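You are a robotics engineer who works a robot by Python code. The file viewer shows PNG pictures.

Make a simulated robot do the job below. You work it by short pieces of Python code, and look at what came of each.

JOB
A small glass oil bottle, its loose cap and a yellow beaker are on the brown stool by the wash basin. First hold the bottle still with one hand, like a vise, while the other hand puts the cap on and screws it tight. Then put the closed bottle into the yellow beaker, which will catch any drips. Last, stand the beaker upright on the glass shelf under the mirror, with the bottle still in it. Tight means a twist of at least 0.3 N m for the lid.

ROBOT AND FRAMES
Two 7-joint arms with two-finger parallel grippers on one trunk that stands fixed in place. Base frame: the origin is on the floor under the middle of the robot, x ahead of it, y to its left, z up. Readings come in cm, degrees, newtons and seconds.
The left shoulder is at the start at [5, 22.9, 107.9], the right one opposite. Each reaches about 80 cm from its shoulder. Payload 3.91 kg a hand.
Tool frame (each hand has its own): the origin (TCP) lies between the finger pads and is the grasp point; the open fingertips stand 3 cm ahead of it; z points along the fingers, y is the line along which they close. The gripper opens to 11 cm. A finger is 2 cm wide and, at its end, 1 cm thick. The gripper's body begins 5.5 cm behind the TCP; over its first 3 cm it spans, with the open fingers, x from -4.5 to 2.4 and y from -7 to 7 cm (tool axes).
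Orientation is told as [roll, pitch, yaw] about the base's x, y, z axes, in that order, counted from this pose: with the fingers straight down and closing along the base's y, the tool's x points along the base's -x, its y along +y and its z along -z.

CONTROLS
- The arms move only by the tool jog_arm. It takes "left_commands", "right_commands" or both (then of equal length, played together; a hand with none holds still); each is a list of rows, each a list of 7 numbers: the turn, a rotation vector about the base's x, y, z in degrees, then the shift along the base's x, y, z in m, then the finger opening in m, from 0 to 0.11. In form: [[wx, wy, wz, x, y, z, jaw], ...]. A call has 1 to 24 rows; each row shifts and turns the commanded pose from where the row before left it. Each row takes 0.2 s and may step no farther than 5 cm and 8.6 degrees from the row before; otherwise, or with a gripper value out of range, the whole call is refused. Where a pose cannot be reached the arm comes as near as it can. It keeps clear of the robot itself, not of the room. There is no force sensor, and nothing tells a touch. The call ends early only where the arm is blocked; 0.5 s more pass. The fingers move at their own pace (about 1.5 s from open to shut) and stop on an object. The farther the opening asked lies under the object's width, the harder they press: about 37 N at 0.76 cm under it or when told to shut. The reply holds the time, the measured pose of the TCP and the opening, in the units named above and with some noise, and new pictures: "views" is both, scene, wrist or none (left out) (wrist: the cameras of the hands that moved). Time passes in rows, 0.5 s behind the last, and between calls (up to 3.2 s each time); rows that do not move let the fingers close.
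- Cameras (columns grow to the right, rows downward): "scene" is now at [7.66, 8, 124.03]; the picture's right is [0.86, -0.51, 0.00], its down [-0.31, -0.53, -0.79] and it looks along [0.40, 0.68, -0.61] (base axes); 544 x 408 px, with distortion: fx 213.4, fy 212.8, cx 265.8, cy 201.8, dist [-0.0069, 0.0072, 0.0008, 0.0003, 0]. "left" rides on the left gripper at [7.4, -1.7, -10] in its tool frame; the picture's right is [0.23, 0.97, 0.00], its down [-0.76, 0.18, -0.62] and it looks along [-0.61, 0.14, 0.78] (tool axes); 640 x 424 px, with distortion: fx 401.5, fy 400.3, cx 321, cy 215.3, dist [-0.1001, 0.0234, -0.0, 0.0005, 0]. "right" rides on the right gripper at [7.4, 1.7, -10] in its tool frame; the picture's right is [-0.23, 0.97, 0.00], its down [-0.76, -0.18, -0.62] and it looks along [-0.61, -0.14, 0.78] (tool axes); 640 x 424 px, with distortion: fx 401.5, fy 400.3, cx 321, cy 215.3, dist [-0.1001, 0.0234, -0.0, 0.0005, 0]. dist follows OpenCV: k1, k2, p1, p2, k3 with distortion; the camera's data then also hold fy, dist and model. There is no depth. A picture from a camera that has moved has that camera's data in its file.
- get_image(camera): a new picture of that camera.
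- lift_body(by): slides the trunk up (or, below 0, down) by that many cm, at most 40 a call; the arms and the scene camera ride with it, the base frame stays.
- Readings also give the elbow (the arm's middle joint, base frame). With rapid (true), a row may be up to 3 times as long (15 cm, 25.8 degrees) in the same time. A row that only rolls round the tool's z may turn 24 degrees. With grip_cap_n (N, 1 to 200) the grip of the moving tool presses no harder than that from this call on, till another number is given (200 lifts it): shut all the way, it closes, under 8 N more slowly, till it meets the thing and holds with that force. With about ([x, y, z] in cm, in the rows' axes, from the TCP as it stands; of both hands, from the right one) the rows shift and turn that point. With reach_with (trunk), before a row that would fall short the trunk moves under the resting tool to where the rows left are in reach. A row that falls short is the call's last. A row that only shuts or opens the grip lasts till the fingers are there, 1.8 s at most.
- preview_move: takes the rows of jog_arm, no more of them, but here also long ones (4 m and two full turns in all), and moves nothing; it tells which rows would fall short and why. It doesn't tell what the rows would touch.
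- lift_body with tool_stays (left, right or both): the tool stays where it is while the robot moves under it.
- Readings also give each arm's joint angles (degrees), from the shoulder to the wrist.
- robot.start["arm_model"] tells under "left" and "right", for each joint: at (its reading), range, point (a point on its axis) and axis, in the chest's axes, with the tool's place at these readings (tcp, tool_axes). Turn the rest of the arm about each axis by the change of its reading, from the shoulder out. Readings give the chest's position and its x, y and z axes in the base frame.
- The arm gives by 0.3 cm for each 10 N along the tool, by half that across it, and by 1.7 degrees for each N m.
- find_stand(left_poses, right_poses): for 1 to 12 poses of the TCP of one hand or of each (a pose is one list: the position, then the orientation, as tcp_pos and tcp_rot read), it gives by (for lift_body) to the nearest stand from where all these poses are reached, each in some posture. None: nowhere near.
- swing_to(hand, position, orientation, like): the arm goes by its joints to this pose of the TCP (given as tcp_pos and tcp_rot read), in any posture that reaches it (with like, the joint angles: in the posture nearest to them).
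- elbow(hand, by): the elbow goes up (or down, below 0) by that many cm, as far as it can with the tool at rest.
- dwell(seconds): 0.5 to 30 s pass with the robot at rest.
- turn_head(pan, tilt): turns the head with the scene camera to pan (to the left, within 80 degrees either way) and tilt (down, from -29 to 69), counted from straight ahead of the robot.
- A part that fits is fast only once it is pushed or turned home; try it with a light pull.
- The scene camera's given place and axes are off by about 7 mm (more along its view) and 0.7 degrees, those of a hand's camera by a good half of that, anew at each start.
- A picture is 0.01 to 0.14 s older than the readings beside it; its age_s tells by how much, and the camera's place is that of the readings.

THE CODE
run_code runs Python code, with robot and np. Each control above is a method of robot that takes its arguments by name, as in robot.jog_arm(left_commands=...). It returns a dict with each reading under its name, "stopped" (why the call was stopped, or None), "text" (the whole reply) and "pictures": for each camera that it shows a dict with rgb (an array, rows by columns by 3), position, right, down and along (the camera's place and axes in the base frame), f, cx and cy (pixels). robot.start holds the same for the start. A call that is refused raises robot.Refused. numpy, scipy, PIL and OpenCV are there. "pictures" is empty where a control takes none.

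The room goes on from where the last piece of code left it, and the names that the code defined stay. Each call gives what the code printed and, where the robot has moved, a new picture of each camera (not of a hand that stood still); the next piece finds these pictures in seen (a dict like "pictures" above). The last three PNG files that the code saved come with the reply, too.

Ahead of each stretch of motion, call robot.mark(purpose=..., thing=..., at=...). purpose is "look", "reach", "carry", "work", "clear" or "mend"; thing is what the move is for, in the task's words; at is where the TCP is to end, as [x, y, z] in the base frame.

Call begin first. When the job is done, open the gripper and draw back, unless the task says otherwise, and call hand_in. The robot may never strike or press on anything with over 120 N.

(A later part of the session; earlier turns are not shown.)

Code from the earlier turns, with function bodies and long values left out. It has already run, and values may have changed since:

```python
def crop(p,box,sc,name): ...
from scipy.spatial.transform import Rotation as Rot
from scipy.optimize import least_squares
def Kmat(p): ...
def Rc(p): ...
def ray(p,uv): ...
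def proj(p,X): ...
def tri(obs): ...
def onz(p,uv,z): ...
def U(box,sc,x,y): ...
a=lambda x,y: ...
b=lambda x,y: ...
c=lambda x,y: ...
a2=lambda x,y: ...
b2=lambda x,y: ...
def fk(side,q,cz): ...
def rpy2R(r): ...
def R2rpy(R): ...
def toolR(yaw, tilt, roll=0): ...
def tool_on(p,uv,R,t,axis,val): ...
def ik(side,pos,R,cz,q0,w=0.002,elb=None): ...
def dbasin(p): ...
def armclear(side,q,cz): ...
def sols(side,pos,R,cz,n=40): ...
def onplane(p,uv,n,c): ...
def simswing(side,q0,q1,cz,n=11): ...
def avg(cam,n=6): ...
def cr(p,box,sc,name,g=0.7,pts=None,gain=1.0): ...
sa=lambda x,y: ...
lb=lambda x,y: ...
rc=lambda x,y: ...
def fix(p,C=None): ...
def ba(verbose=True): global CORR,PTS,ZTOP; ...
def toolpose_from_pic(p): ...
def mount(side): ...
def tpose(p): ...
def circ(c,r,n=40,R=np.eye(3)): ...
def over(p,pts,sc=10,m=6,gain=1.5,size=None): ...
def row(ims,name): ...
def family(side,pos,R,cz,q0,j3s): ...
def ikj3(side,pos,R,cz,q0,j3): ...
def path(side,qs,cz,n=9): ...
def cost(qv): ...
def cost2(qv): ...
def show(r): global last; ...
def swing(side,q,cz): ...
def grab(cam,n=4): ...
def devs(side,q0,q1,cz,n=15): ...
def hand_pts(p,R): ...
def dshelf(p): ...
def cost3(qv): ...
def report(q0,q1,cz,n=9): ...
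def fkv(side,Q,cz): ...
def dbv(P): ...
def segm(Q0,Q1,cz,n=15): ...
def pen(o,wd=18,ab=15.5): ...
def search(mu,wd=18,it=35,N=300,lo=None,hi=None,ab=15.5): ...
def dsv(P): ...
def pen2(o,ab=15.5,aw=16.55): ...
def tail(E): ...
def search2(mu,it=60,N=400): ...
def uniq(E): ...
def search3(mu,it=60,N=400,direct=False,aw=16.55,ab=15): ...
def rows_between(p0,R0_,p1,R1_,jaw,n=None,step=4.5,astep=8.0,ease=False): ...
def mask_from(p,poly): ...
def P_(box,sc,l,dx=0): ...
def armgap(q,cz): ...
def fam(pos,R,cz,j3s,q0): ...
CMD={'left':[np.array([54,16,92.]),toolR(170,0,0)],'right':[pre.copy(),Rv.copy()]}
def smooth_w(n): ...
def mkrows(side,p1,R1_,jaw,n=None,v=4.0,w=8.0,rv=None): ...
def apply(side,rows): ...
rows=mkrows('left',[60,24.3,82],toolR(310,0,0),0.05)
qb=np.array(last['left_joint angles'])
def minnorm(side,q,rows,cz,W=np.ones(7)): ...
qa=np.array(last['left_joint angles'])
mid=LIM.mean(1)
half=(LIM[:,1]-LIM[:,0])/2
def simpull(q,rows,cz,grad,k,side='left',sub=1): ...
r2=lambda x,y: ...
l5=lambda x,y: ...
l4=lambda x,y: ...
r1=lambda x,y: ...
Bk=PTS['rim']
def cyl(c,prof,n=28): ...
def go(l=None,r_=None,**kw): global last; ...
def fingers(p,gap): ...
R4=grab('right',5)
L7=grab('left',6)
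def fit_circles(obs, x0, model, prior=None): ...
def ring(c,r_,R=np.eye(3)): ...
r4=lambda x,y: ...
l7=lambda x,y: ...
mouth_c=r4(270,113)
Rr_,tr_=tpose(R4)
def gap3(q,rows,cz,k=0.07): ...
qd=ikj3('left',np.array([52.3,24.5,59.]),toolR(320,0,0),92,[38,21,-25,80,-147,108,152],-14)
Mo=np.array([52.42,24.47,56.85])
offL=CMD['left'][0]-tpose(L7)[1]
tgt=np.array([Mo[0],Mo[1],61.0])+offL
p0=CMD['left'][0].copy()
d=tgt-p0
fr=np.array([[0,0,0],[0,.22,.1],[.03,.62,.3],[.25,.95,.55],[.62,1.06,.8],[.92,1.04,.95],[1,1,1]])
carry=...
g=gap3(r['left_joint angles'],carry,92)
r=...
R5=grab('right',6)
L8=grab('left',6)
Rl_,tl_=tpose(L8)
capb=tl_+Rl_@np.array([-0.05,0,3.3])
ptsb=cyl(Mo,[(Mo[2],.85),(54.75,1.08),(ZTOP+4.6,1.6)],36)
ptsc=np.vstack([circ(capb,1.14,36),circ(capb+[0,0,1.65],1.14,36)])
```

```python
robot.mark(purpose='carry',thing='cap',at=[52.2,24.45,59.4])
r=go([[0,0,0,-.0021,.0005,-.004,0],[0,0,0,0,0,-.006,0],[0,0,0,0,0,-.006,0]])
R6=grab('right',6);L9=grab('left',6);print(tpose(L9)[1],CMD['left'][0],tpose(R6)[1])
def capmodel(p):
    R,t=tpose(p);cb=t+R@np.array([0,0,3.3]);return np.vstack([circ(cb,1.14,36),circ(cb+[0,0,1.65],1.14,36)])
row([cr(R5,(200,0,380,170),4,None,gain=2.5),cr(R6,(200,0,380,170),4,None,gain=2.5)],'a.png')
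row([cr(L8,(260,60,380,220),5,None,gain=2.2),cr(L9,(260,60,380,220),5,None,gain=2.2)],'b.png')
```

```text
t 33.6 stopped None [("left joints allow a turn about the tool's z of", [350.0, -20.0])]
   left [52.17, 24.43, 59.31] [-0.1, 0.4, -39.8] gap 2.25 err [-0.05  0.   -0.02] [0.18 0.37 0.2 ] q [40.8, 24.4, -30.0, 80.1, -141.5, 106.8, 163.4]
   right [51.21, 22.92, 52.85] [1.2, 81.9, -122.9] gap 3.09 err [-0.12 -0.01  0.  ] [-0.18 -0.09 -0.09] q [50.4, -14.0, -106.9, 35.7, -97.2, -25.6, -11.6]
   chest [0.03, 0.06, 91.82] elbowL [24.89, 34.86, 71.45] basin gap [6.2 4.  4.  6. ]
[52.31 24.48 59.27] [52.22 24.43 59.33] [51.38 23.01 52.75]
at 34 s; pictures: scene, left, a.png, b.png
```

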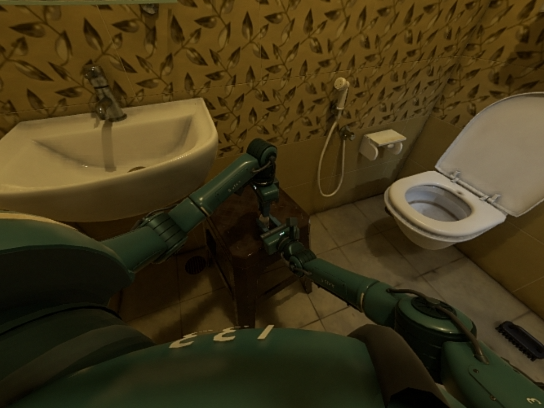

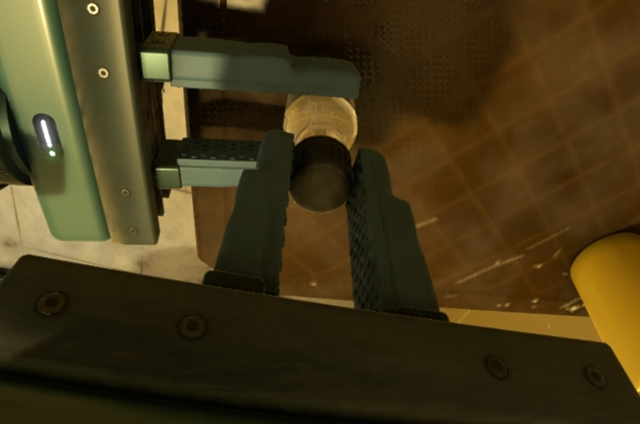

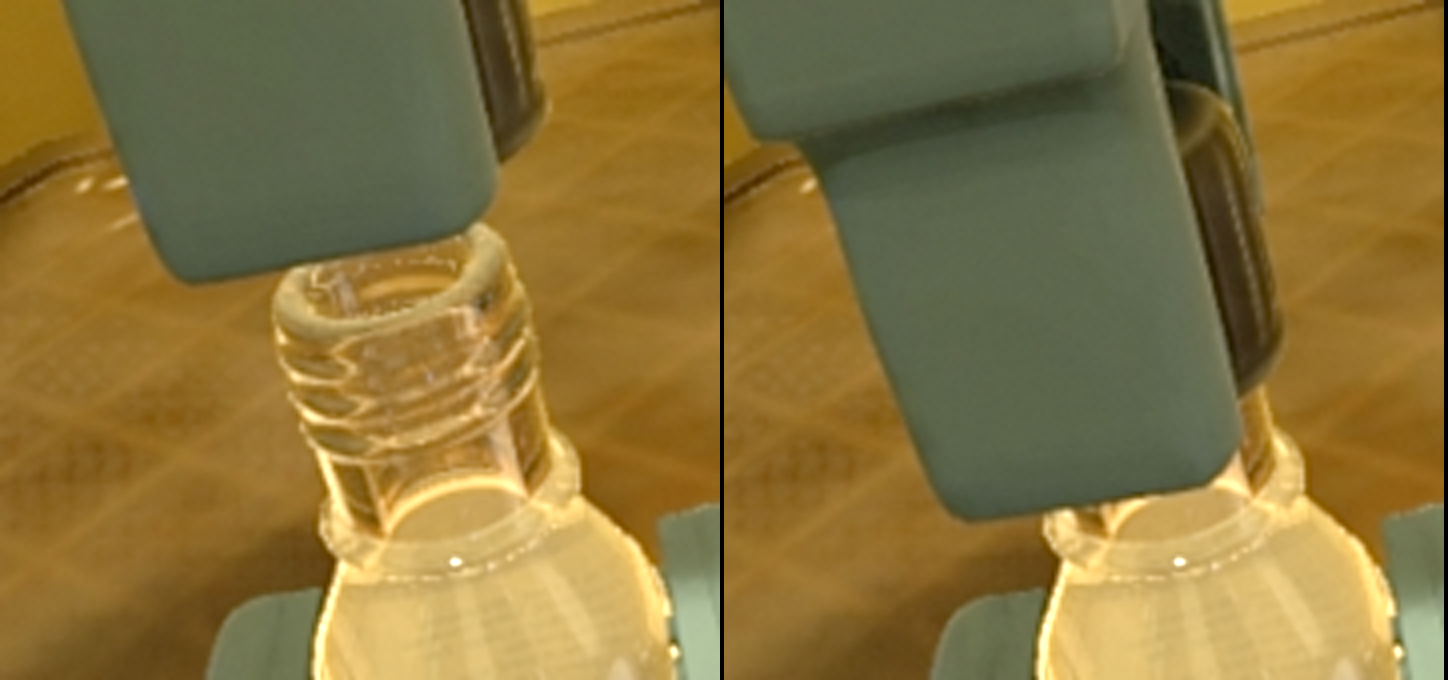

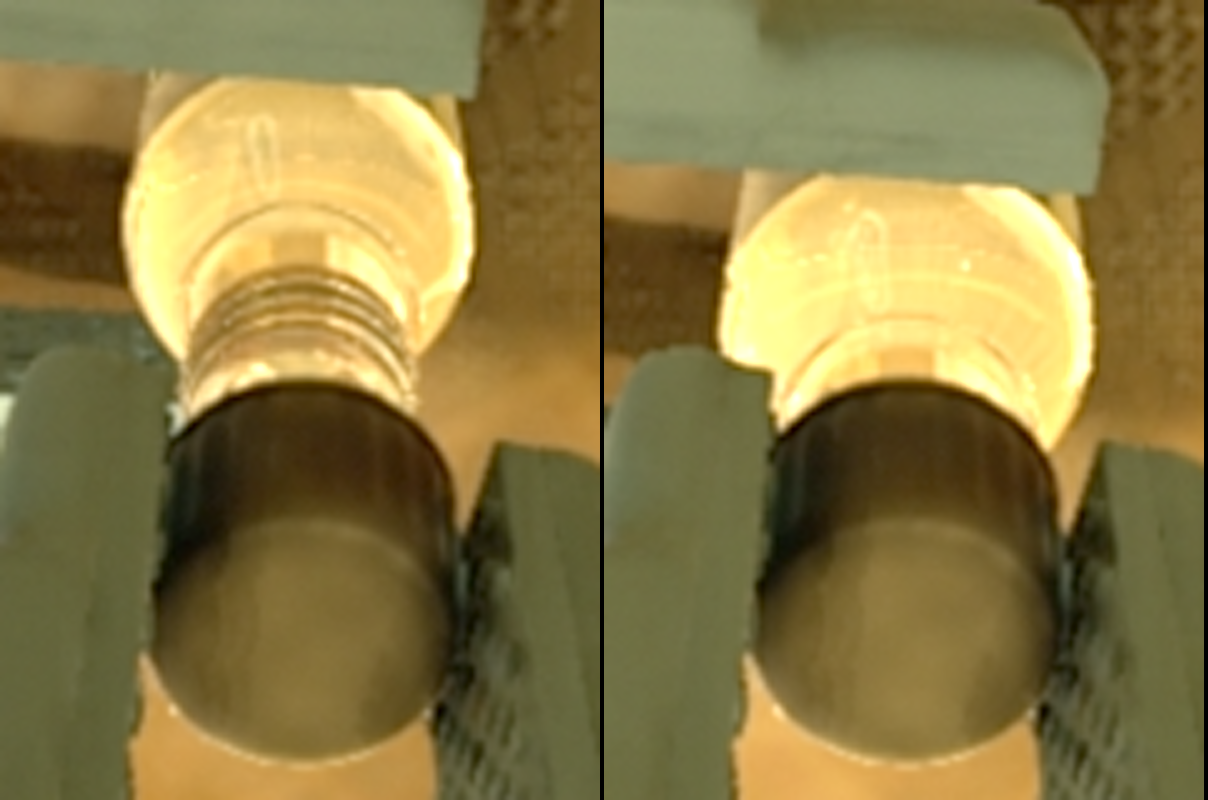

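```python
Rf=fix(R6)
def fin(p,dx=0):
    pass
# track the finger's outer face between R5 and R6
ra=lambda x,y:np.array(U((200,0),4,x,y))
nrm=np.array([.643,.766,0]);c0=nrm@np.array([52.5,24.3,0])-1.8
for a_,b_ in (((190,283),(246,520)),((462,240),(484,487))):
    X0=onplane(Rf,ra(*a_),nrm,c0);X1=onplane(Rf,ra(*b_),nrm,c0-0.1);print(X0,X1,X1-X0)
for zb in (56.0,56.15):
    pts=np.vstack([circ([Mo[0],Mo[1],zb],1.15,60),circ([Mo[0],Mo[1],zb+1.62],1.15,60)])
    globals()['im%d'%int(zb*100%100)]=cr(R6,(270,0,370,140),6,None,gain=2.5,pts=proj(Rf,pts))
row([im0,[v for k,v in globals().items() if k in('im15','im14')][0]],'a.png')
```

```text
[50.64 23.51 57.91] [50.44 23.55 56.23] [-0.2   0.04 -1.68]
[51.94 22.42 57.86] [51.7  22.49 56.2 ] [-0.24  0.07 -1.66]
at 34 s; pictures: a.png
```

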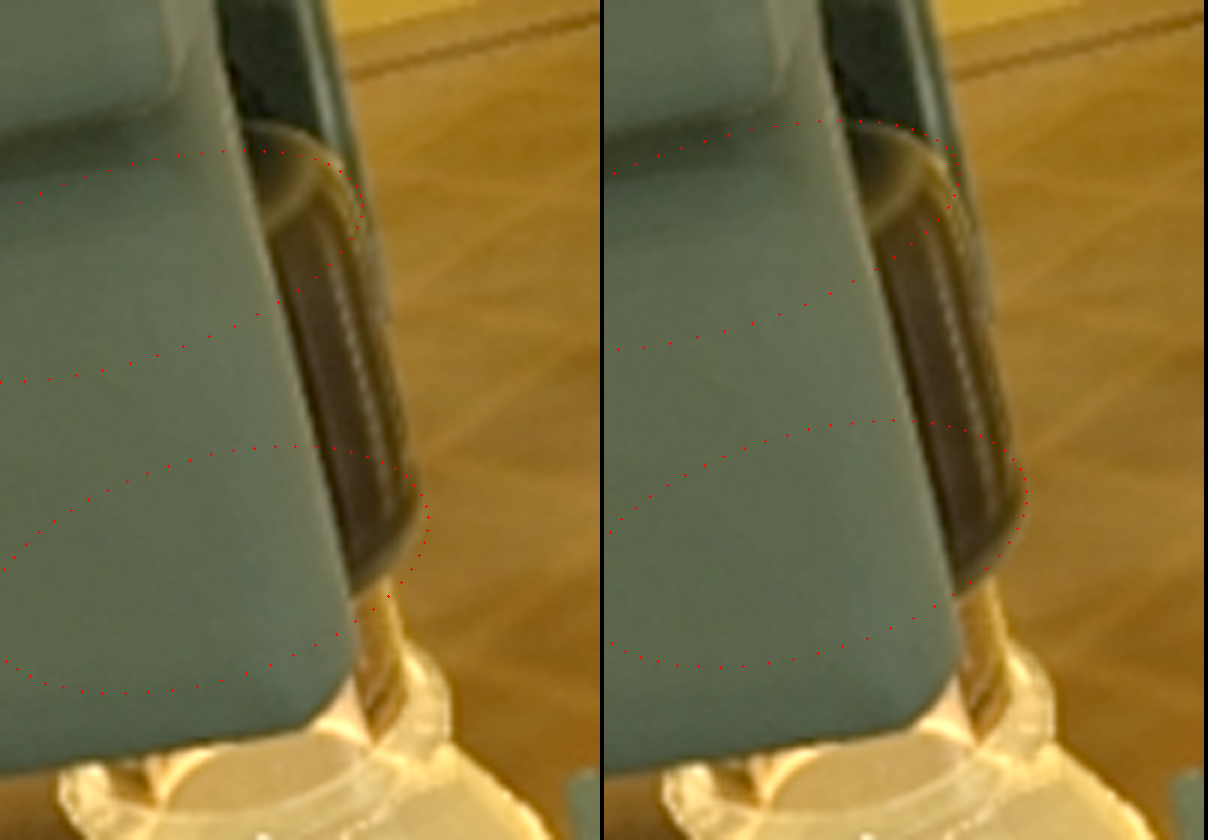

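```python
r=go([[0,0,0,0,0,-.004,0],[0,0,0,0,0,-.003,0]])
R7=grab('right',6);L10=grab('left',6);print(tpose(L10)[1])
def capover(p,zb,box=(270,0,370,150),sc=6):
    pts=np.vstack([circ([Mo[0],Mo[1],zb],1.15,60),circ([Mo[0],Mo[1],zb+1.62],1.15,60)])
    return cr(p,box,sc,None,gain=2.5,pts=proj(fix(p),pts))
row([capover(R7,55.47),capover(R7,55.7)],'a.png')
row([cr(L9,(260,60,380,220),5,None,gain=2.2),cr(L10,(260,60,380,220),5,None,gain=2.2)],'b.png')
```

```text
t 34.2 stopped None [("left joints allow a turn about the tool's z of", [350.0, -20.0])]
   left [52.29, 24.46, 58.93] [0.0, 0.3, -39.8] gap 2.25 err [0.07 0.03 0.3 ] [0.19 0.23 0.2 ] q [40.5, 24.3, -30.2, 79.7, -141.6, 106.2, 163.3]
   right [51.22, 22.92, 52.85] [0.5, 81.8, -123.5] gap 3.09 err [-0.11 -0.01  0.  ] [-0.21  0.05  0.  ] q [50.5, -14.1, -107.0, 35.5, -97.3, -25.6, -11.4]
   chest [0.01, 0.05, 91.82] elbowL [24.95, 34.58, 71.1] basin gap [6.4 4.1 4.1 6.1]
[52.14 24.53 58.94]
at 34 s; pictures: scene, left, a.png, b.png
```

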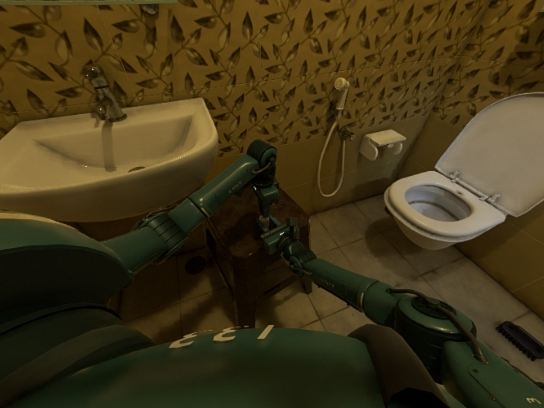

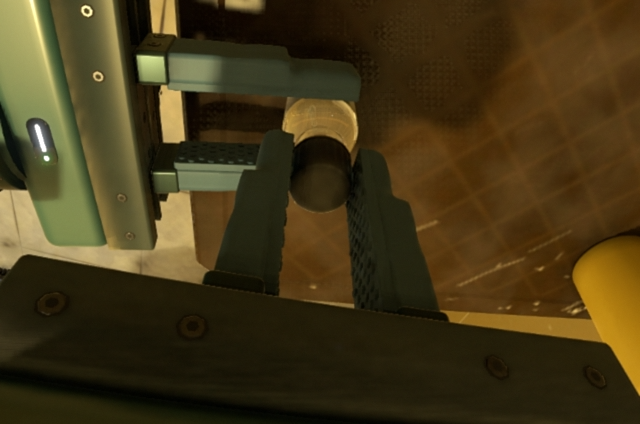

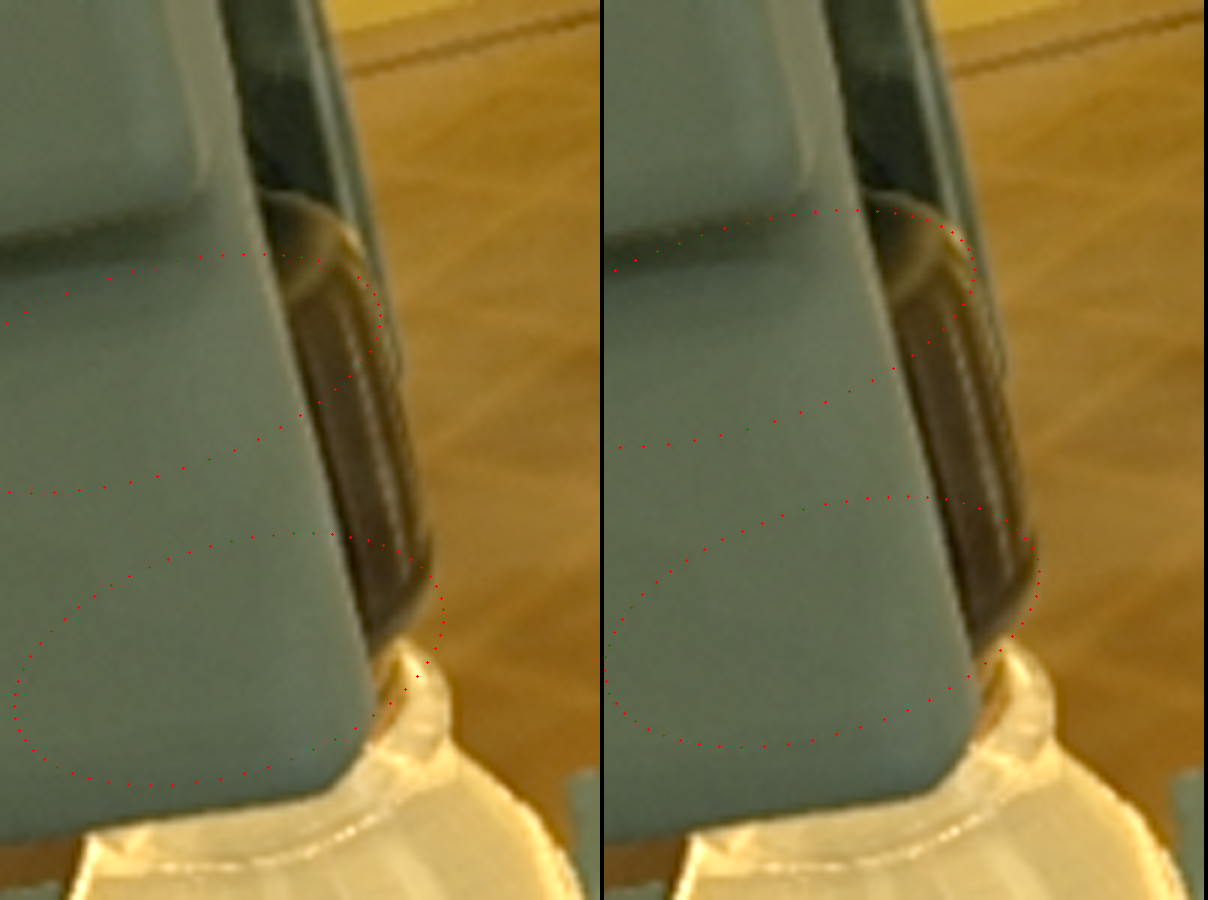

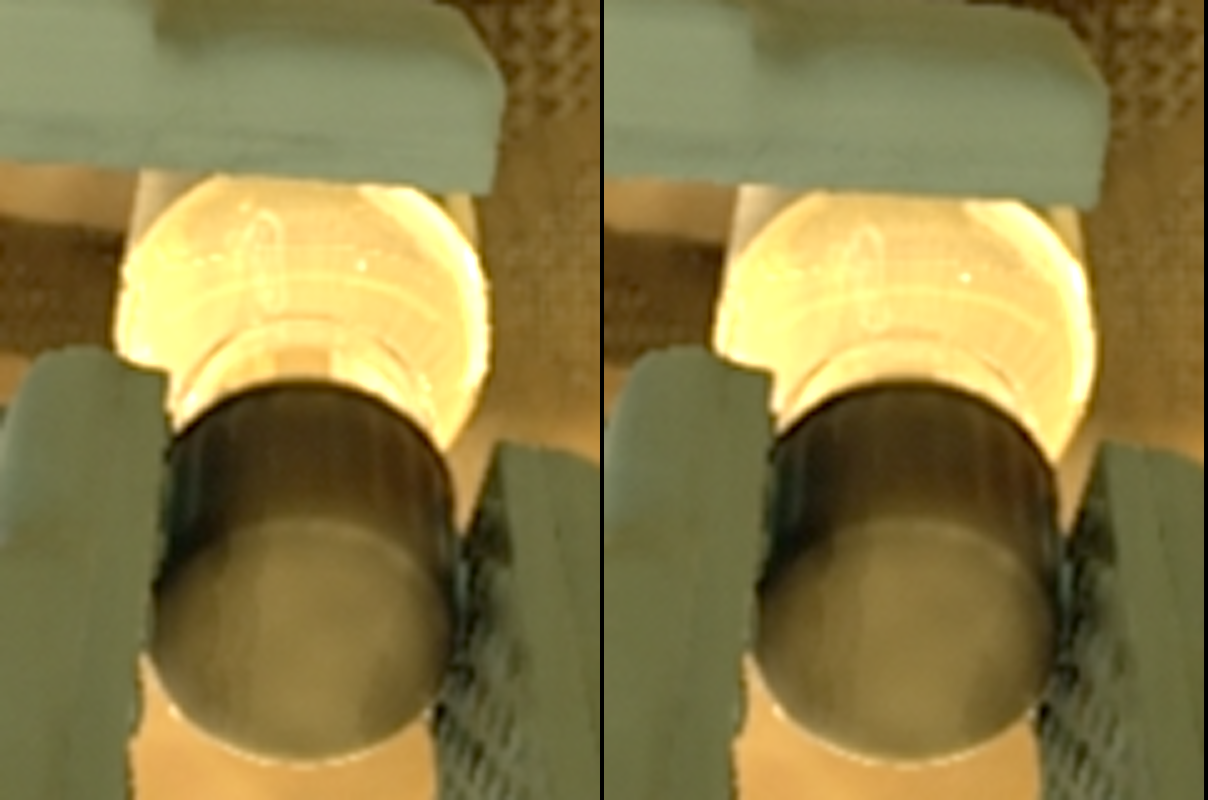

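```python
robot.mark(purpose='work',thing='cap (screw it onto the oil bottle)',at=[52.2,24.45,58.6])
r=robot.elbow(hand='left',by=-2.6);print(r['left_joint angles'],r['left_elbow'],r['left_tcp_pos'])
def roll(degs,jaw=0.0): return [[0,0,-float(d),0,0,0,jaw] for d in degs]
TURN=0
r=go(roll([24,24,24]));TURN+=72
```

```text
[36.3, 15.1, -16.4, 79.8, -156.8, 111.3, 153.9] [24.29, 30.46, 69.18] [52.29, 24.48, 58.92]
t 36.1 stopped None [("left joints allow a turn about the tool's z of", [280.0, -90.0])]
   left [52.34, 24.49, 58.88] [0.0, 0.0, -112.1] gap 2.25 err [0.12 0.06 0.25] [ 0.   0.  -0.1] q [47.3, 32.2, -45.6, 79.6, -128.1, 98.5, 98.2]
   right [51.18, 22.96, 52.85] [1.2, 81.6, -123.0] gap 3.09 err [-0.15  0.03  0.  ] [-0.43  0.08 -0.19] q [50.4, -14.2, -107.0, 35.4, -97.3, -25.5, -11.5]
   chest [-0.08, 0.14, 91.83] elbowL [25.8, 38.12, 74.86] basin gap [ 2.2 -0.1  1.3  6. ]
at 36 s; pictures: scene, left
```

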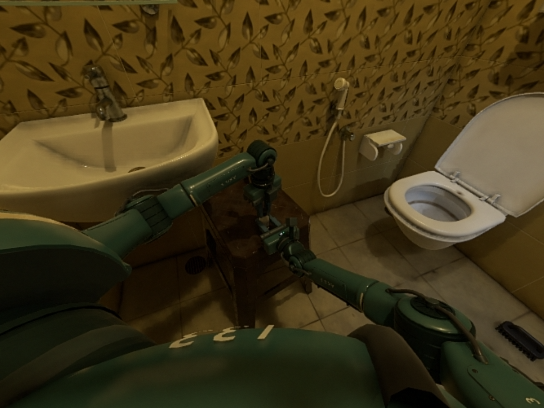

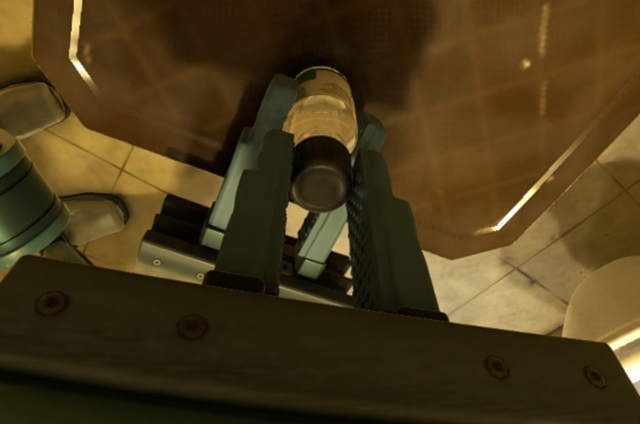

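```python
Sx=grab('scene',5);cr(Sx,(90,150,260,270),6,'b.png',gain=2.5)
qx=np.array(last['left_joint angles'])
r=robot.elbow(hand='left',by=-6.6);print(r['t'],r['left_joint angles'],r['left_elbow'],r['left_tcp_pos'],r['left_tcp_rot'])
gradn=lambda q:(mid-q)*(100/half)**2
def simc(q,rows,cz,al=0.008,be=0.04,side='left',trace=None):
    q=np.array(q,float)
    for x in rows:
        n_=int(np.ceil(max(np.linalg.norm(x[:3])/8,np.linalg.norm(x[3:6])*100/2,1)))
        xs_=[v/n_ for v in x[:6]]+[0]
        k=(al*np.linalg.norm(xs_[:3])+be*np.linalg.norm(xs_[3:6])*100)
        q=simpull(q,[xs_]*n_,cz,gradn,k,side)
        if trace is not None: trace.append(q.copy())
    return q
for al in (0.006,0.008,0.01): print(al,simc([36.3,15.1,-16.4,79.8,-156.8,111.3,153.9],roll([24]*3),91.8,al),simc(qb,rows,108,al))
print(qx,qa)
R8=grab('right',6)
row([cr(R7,(200,0,420,280),3,None,gain=2.5),cr(R8,(200,0,420,280),3,None,gain=2.5)],'a.png')
```

```text
37.3 [35.5, 13.1, -13.6, 79.8, -160.2, 111.7, 79.1] [24.13, 29.41, 68.65] [52.29, 24.44, 58.95] [0.2, 0.1, -112.4]
0.006 [  45.7    30.74  -42.29   79.91 -130.78  100.28   97.32] [  72.52   27.88  -68.     57.27 -110.38   92.62  155.86]
0.008 [  47.4    32.25  -45.75   79.91 -128.04   98.61   98.71] [  74.24   28.44  -71.83   57.27 -107.37   91.04  156.4 ]
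0.01 [  49.09   33.55  -49.02   79.91 -125.57   97.02   99.91] [  75.68   28.82  -75.     57.27 -104.92   89.73  156.78]
[  47.3   32.2  -45.6   79.6 -128.1   98.5   98.2] [  69.2   26.3  -60.4   56.8 -116.4   95.7  154.1]
at 37 s; pictures: scene, b.png, a.png
```

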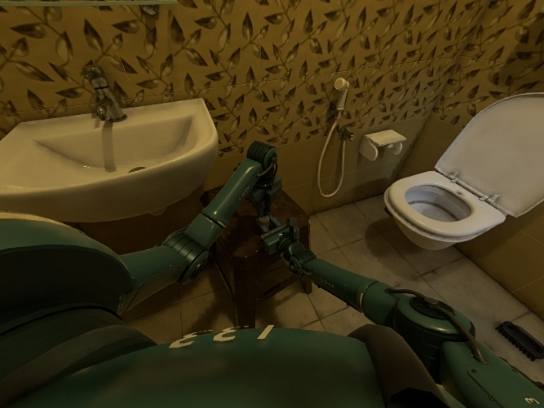

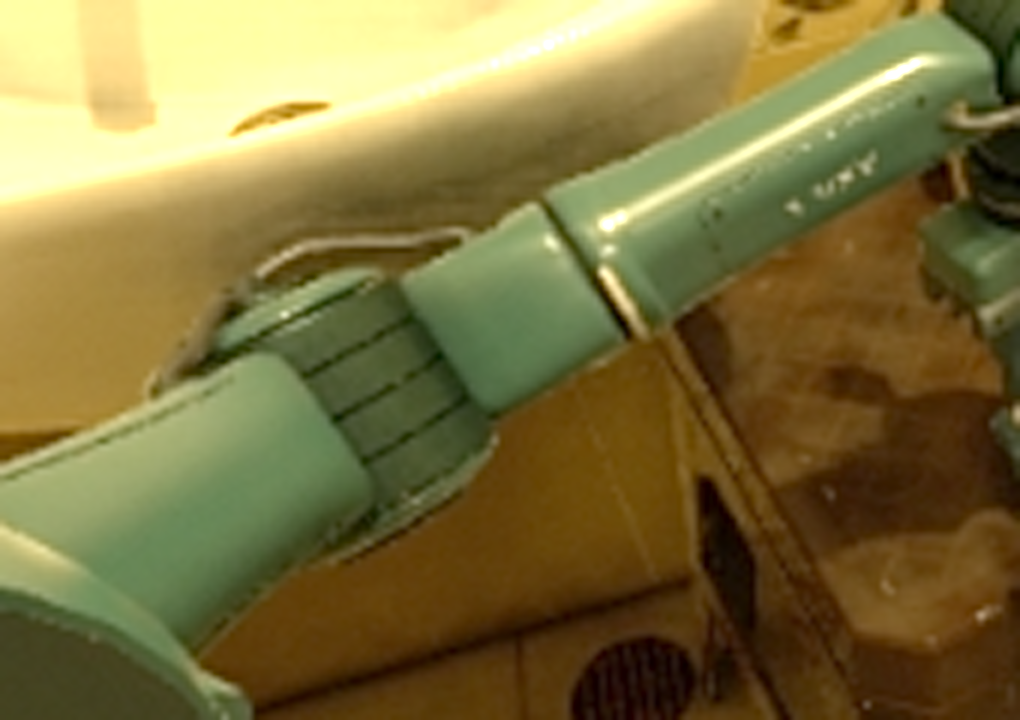

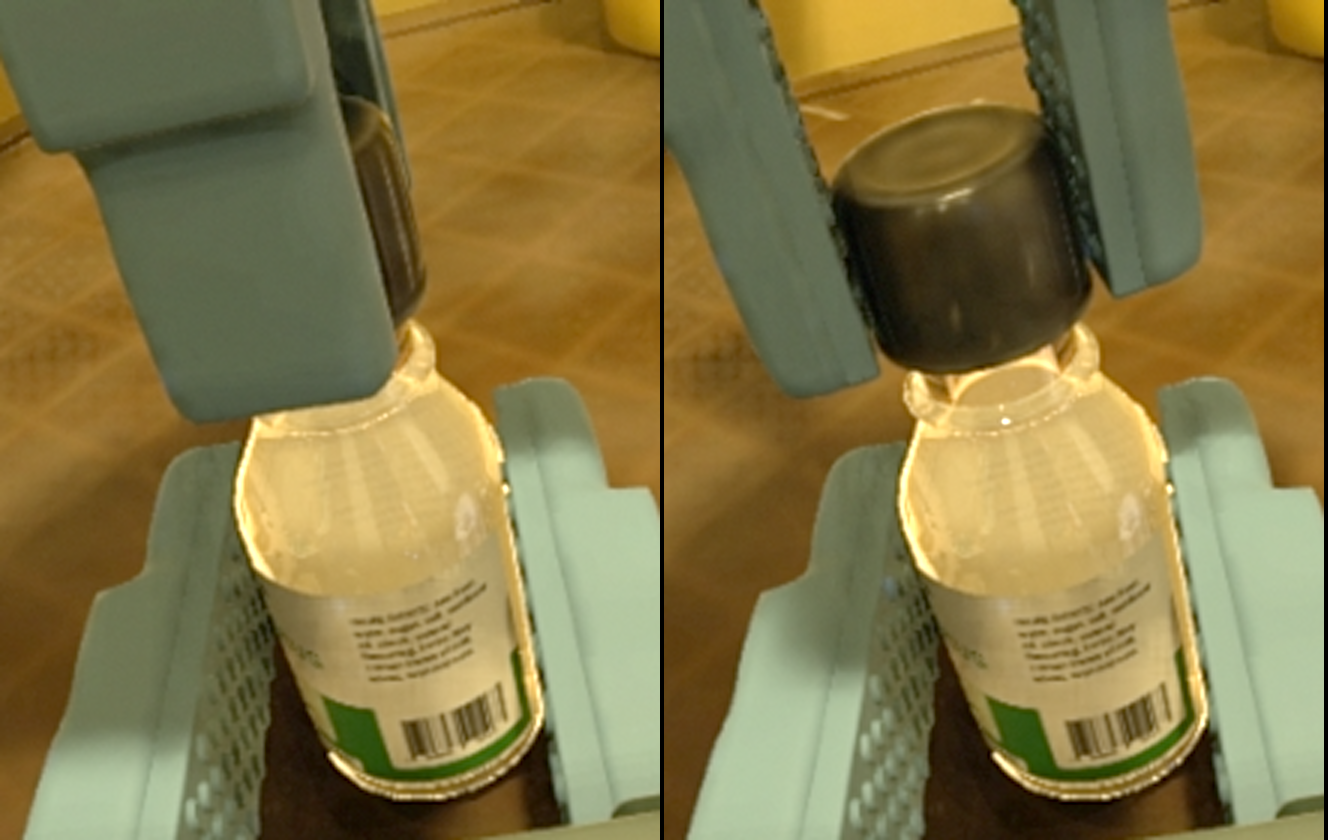

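```python
LOG=[]
def yawerr(r,sd):
    return Rot.from_matrix(rpy2R(r[sd+'_tcp_rot'])@CMD[sd][1].T).as_rotvec(degrees=True)[2]
def stroke(degs):
    global TURN
    r=go(roll(degs));TURN+=sum(degs)
    LOG.append((TURN,grab('right',3),grab('left',3)))
    print('TURN',TURN,'yawerr L',round(yawerr(r,'left'),2),'R',round(yawerr(r,'right'),2))
    return r
def elbow_low(z=68.6):
    global last
    r=robot.elbow(hand='left',by=round(z-last['left_elbow'][2],1));last=r;print('  elbow',r['left_joint angles'],r['left_tcp_pos'],r['stopped']);return r
for i in range(2):
    r=stroke([18,24,18])
    if r['stopped'] or abs(yawerr(r,'left'))>0.9 or armgap(np.array(r['left_joint angles']),91.8).min()<1: break
    elbow_low()
row([cr(p,(230,0,400,280),3,None,gain=2.5) for p in [R8]+[x[1] for x in LOG[-2:]]],'a.png')
```

```text
t 38.3 stopped None [("left joints allow a turn about the tool's z of", [220.0, -150.0])]
   left [52.35, 24.41, 58.8] [0.2, 0.3, -172.2] gap 2.25 err [ 0.13 -0.02  0.17] [-0.16 -0.32 -0.2 ] q [46.0, 31.5, -43.5, 80.1, -129.8, 99.2, 37.5]
   right [51.22, 23.07, 52.77] [2.1, 81.9, -121.9] gap 3.09 err [-0.11  0.14 -0.08] [-0.24 -0.19  0.02] q [50.3, -14.2, -107.1, 35.4, -97.5, -25.8, -11.4]
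   chest [-0.06, -0.01, 91.88] elbowL [25.47, 38.25, 74.31] basin gap [2.7 0.5 1.7 6. ]
TURN 132 yawerr L -0.2 R 0.02
at 38 s; pictures: scene, left, a.png
```

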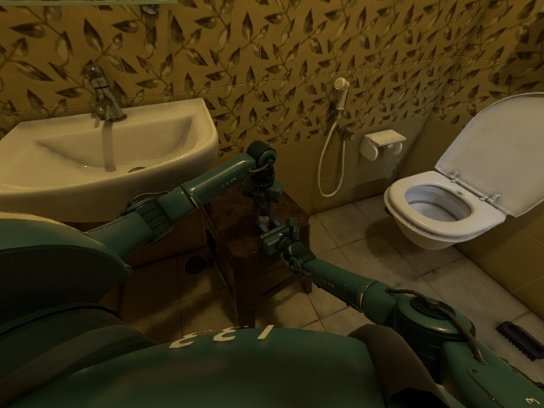

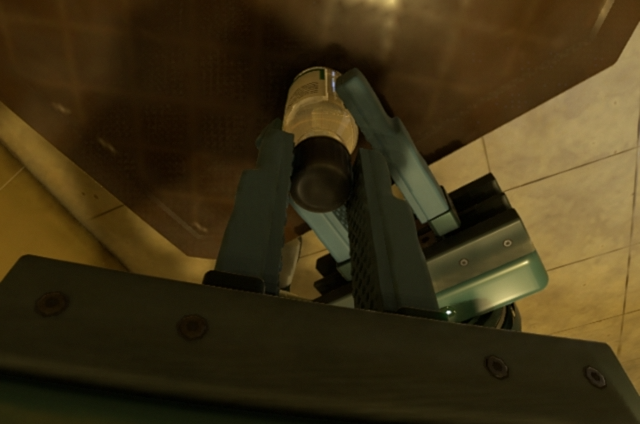

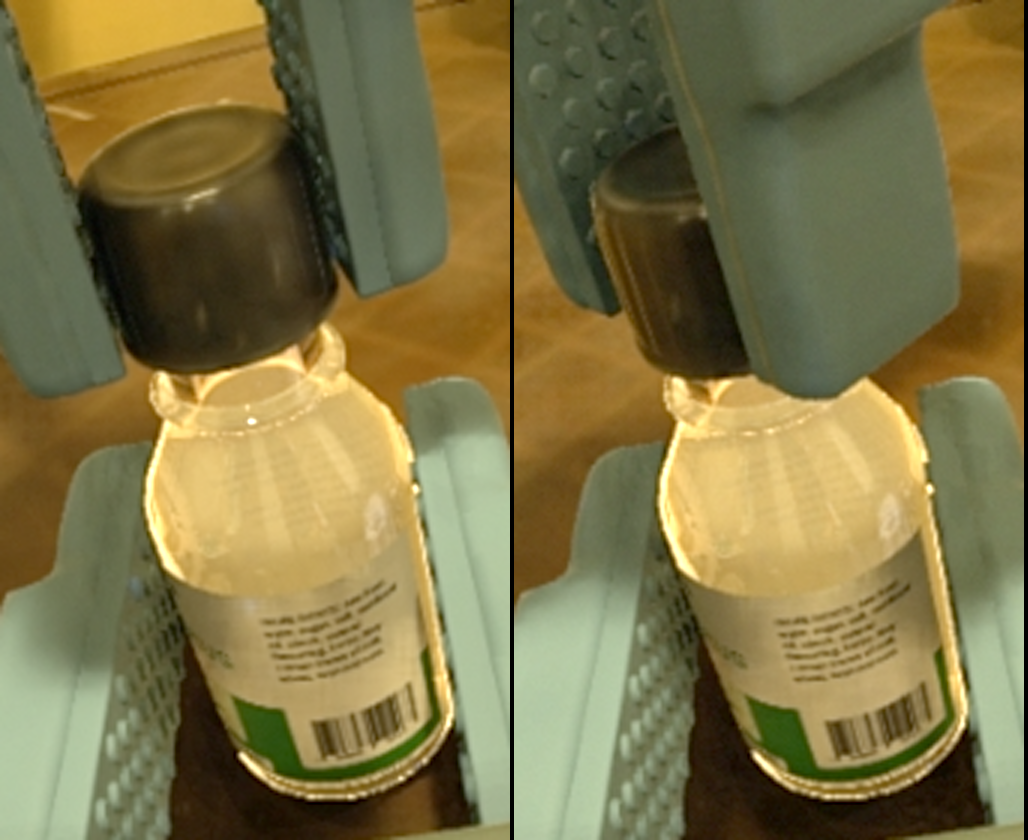

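```python
for i in range(4):
    elbow_low(68.9)
    r=stroke([24,24])
    if r['stopped'] or abs(yawerr(r,'left'))>0.7 or armgap(np.array(r['left_joint angles']),91.8).min()<1: break
row([cr(x[1],(230,0,400,280),2,None,gain=2.5) for x in LOG[-4:]],'a.png')
row([cr(x[2],(260,60,380,220),3,None,gain=3) for x in LOG[-4:]],'b.png')
```

```text
elbow [36.7, 17.6, -19.7, 79.8, -152.7, 109.5, 24.2] [52.4, 24.48, 58.79] None
t 40.1 stopped None [("left joints allow a turn about the tool's z of", [170.0, -200.0])]
   left [52.29, 24.4, 58.76] [-0.1, 0.4, 140.1] gap 2.25 err [ 0.07 -0.03  0.13] [-0.18 -0.37  0.1 ] q [44.7, 30.4, -41.4, 80.0, -131.7, 99.9, -11.1]
   right [51.38, 22.96, 52.94] [3.1, 81.9, -121.1] gap 3.09 err [0.05 0.03 0.09] [-0.32 -0.31 -0.17] q [50.3, -14.5, -107.6, 34.6, -97.8, -26.1, -10.7]
   chest [0.03, -0.12, 91.98] elbowL [25.34, 37.34, 73.46] basin gap [3.3 1.1 2.2 6. ]
TURN 180 yawerr L 0.1 R -0.17
  elbow [37.0, 18.7, -21.0, 80.1, -151.1, 109.1, -22.5] [52.27, 24.43, 58.76] None
t 41.9 stopped None [("left joints allow a turn about the tool's z of", [120.0, -250.0])]
   left [52.27, 24.42, 58.72] [-0.2, 0.3, 92.1] gap 2.25 err [ 0.05 -0.01  0.09] [-0.29 -0.21  0.1 ] q [45.4, 30.9, -42.5, 80.0, -130.6, 99.7, -58.7]
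   right [51.35, 23.01, 52.92] [2.6, 81.9, -121.4] gap 3.09 err [0.02 0.08 0.07] [-0.28 -0.25  0.03] q [50.4, -14.2, -107.0, 35.4, -97.4, -25.7, -11.6]
   chest [-0.09, -0.07, 91.8] elbowL [25.41, 37.62, 73.73] basin gap [3.1 0.8 2.  6.1]
TURN 228 yawerr L 0.1 R 0.03
at 42 s; pictures: scene, left, a.png, b.png
```

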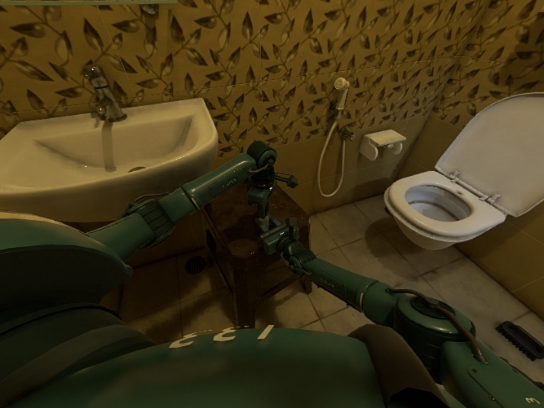

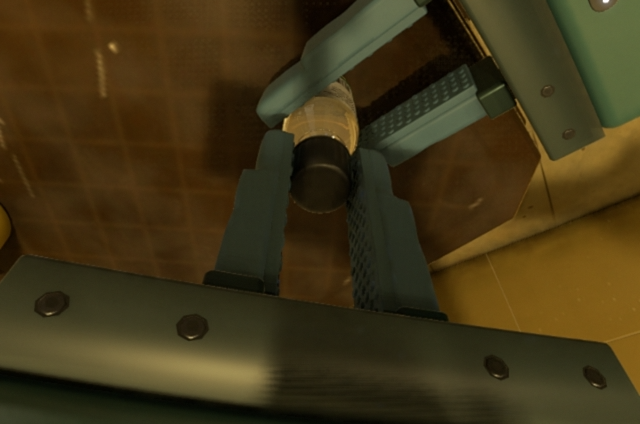

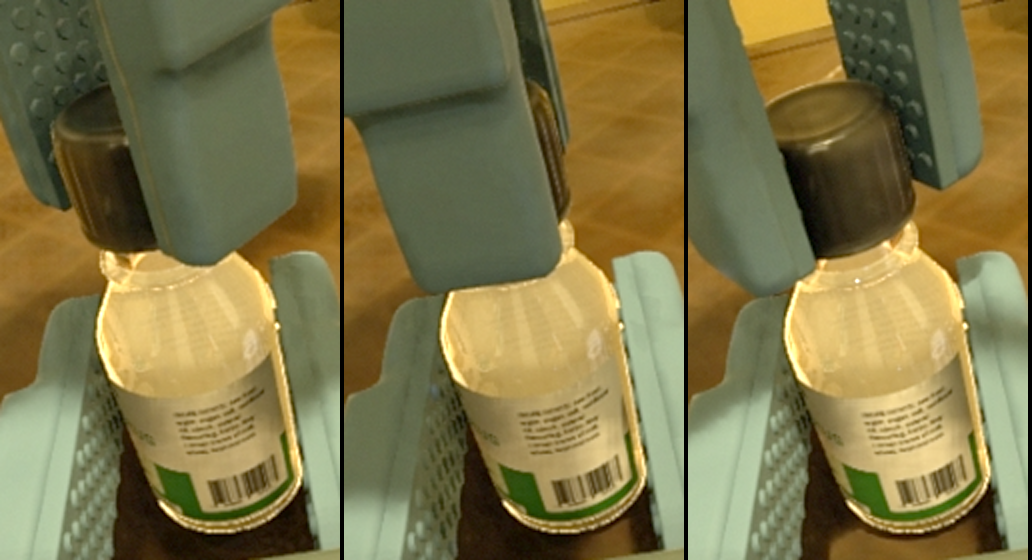

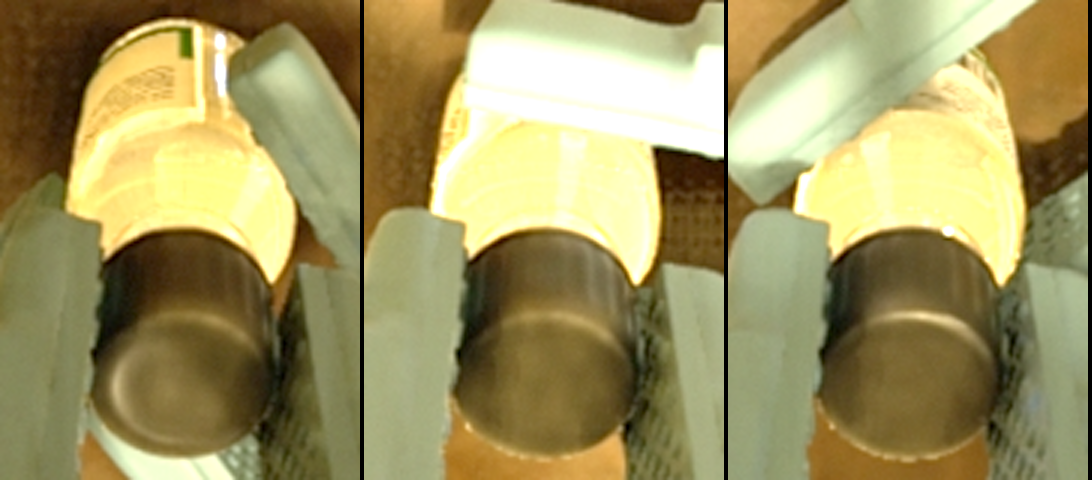

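```python
for i in range(2):
    elbow_low(68.1)
    r=stroke([24,24])
    if r['stopped'] or abs(yawerr(r,'left'))>0.7 or armgap(np.array(r['left_joint angles']),91.8).min()<0.7: break
row([cr(x[1],(230,0,400,280),3,None,gain=2.5) for x in LOG[-3:]],'a.png')
row([cr(x[2],(270,110,370,220),5,None,gain=3) for x in LOG[-3:]],'b.png')
```

```text
elbow [35.8, 15.3, -16.6, 79.8, -156.4, 110.5, -73.9] [52.28, 24.4, 58.72] None
t 43.8 stopped None [("left joints allow a turn about the tool's z of", [70.0, -300.0])]
   left [52.26, 24.32, 58.72] [-0.3, -0.2, 45.1] gap 2.25 err [ 0.04 -0.11  0.09] [-0.07 -0.35  1.1 ] q [44.5, 30.0, -40.8, 79.7, -132.2, 100.2, -106.5]
   right [51.32, 23.07, 52.83] [1.5, 82.0, -123.6] gap 3.12 err [-0.01  0.14 -0.02] [-0.12 -0.17 -1.09] q [49.8, -14.7, -106.6, 34.4, -97.0, -26.0, -12.1]
   chest [-0.06, 0.14, 92.0] elbowL [25.23, 37.33, 73.63] basin gap [3.5 1.3 2.3 6.1]
TURN 276 yawerr L 1.1 R -1.09
at 44 s; pictures: scene, left, a.png, b.png
```

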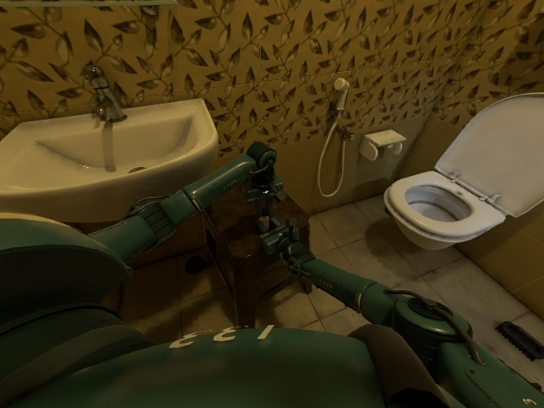

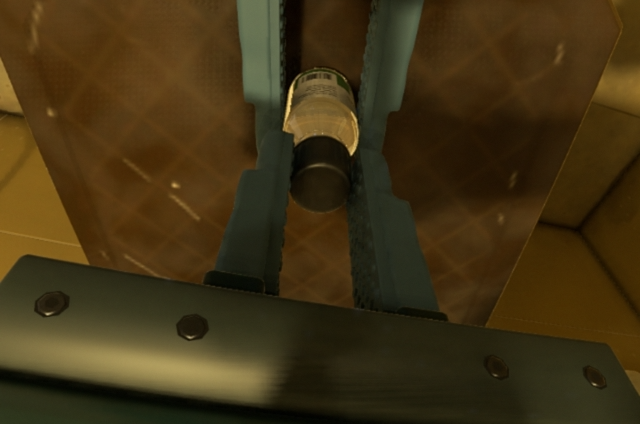

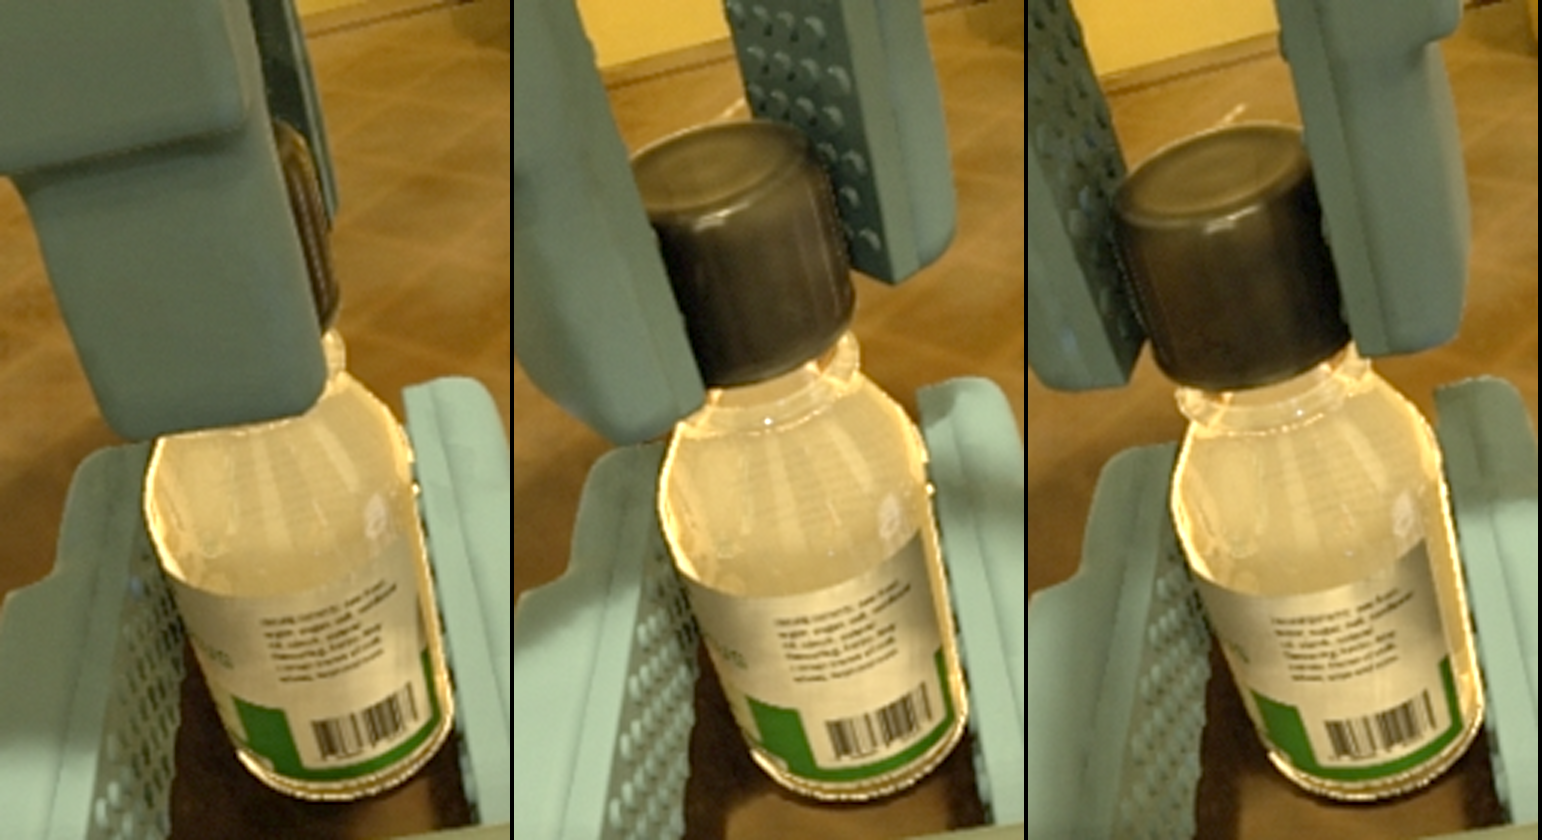

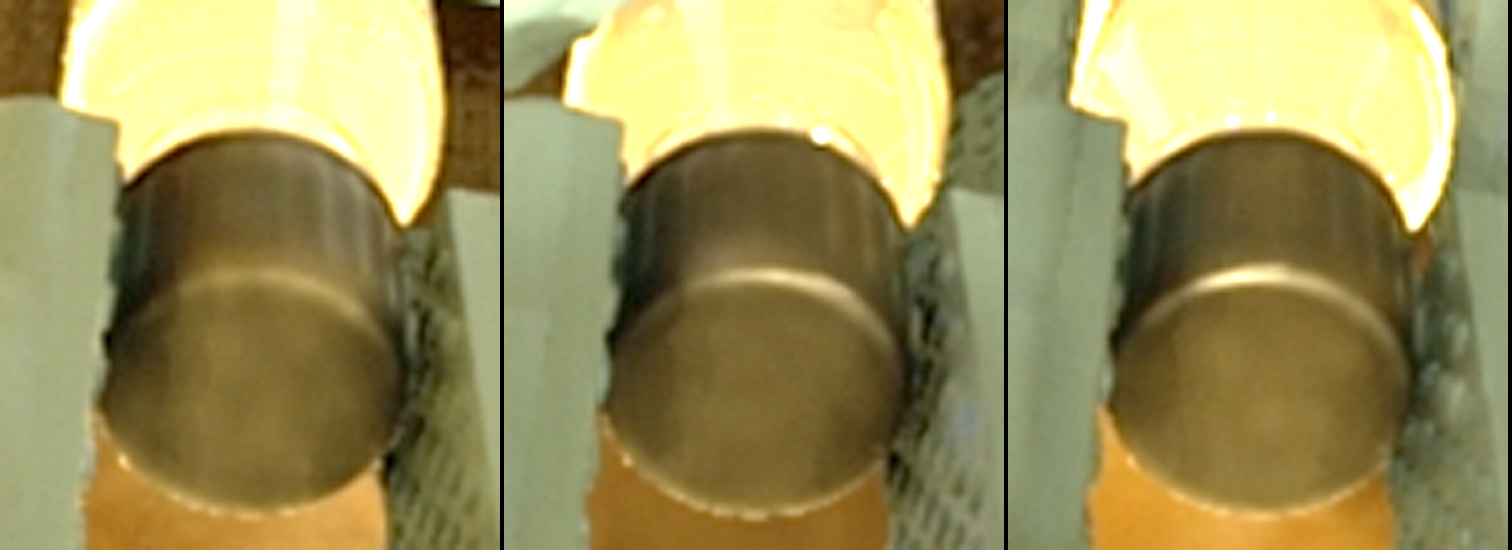

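```python
qn=np.array(last['left_joint angles']);print(CMD['left'][0],R2rpy(CMD['left'][1]))
capax=np.array([52.27,24.41]);captop=57.09
TT,HH=48,54
Rt=toolR(HH,TT,0);u=Rt[:,2];hd=np.array([np.cos(np.radians(HH)),np.sin(np.radians(HH)),0])
tip=np.r_[capax,captop-0.72]+0.75*hd;pre2=tip-3*u;print('regrip tcp',pre2)
def trace(q,rows,cz):
    tr=[];q=simc(q,rows,cz,trace=tr);print('   j3',[round(x[2]) for x in tr],'\n   gap',[float(armgap(x,cz).min()) for x in tr],'\n   end',np.round(q),fk('left',q,cz)[2][3]);return q
save={k:[v[0].copy(),v[1].copy()] for k,v in CMD.items()}
rows1=mkrows('left',pre2,Rt,0.036)
print('tilt from present elbow');q1=trace(qn,rows1,92)
apply('left',rows1)
tipB=np.array([Bk[0],Bk[1],0])+(0.75+0.65)*hd+[0,0,tip[2]+0.35];relB=tipB-3*u;hov=relB+[0,0,13]
print('release tcp',relB)
def spline_rows(side,way,R1_,jaws,v=4.0,n=None):
    from scipy.interpolate import CubicSpline
    p0,R0_=CMD[side];W=np.vstack([p0,way]);s_=np.r_[0,np.cumsum(np.linalg.norm(np.diff(W,axis=0),axis=1))]
    cs=CubicSpline(s_,W,bc_type='natural');rv=Rot.from_matrix(R1_@R0_.T).as_rotvec(degrees=True)
    if n is None:
        n=2
        while smooth_w(n).max()*s_[-1]>v or smooth_w(n).max()*np.linalg.norm(rv)>8:n+=1
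    w=smooth_w(n);P=cs(np.r_[0,np.cumsum(w)]*s_[-1]);J=np.interp(np.arange(n),np.linspace(0,n-1,len(jaws)),jaws)
    return [[float(x) for x in np.r_[rv*w[i],(P[i+1]-P[i])/100,J[i]]] for i in range(n)]
rows2=spline_rows('left',[pre2+[1,0.2,4],pre2+[10,3.5,11.5],hov],Rt,[0,0])
print('carry without elbow drop');q2=trace(q1,rows2,92)
q1d=ikj3('left',pre2,Rt,92,q1,-30);print('low elbow',np.round(q1d),fk('left',q1d,92)[2][3]);q2=trace(q1d,rows2,92)
print('trunk down',[float(armgap(q2,z).min()) for z in np.linspace(92,81,8)])
CMD=save
```

```text
[52.22 24.43 58.63] [ 0.  0. 44.]
regrip tcp [51.4  23.21 58.38]
tilt from present elbow
   j3 [-43, -47, -53, -58, -64, -69, -73, -75] 
   gap [1.1, 0.7, 0.3, -0.0, -0.1, 0.1, 0.4, 0.6] 
   end [  51.   30.  -75.   93. -168.  104.  -69.] [26.79 36.76 74.73]
release tcp [72.57 37.51 58.73]
carry without elbow drop
   j3 [-76, -76, -77, -79, -80, -82, -83, -85, -85, -86] 
   gap [-0.1, -1.5, -2.7, -2.4, -2.0, -1.6, -0.8, 0.2, 1.5, 2.5] 
   end [  82.   18.  -86.   31. -143.   69. -100.] [34.75 30.74 87.72]
low elbow [  22.    9.  -30.   93. -210.   98. -106.] [17.92 26.6  63.99]
   j3 [-32, -35, -38, -42, -46, -50, -54, -58, -61, -63] 
   gap [12.8, 11.7, 8.5, 5.1, 2.5, 0.4, -0.6, 0.0, 1.6, 2.3] 
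   end [  76.   17.  -63.   31. -162.   72. -107.] [34.5  30.12 85.45]
trunk down [2.3, 1.8, 1.5, 1.1, 1.2, 1.5, 2.1, 2.6]
at 44 s; pictures: none, as the robot has not moved
```

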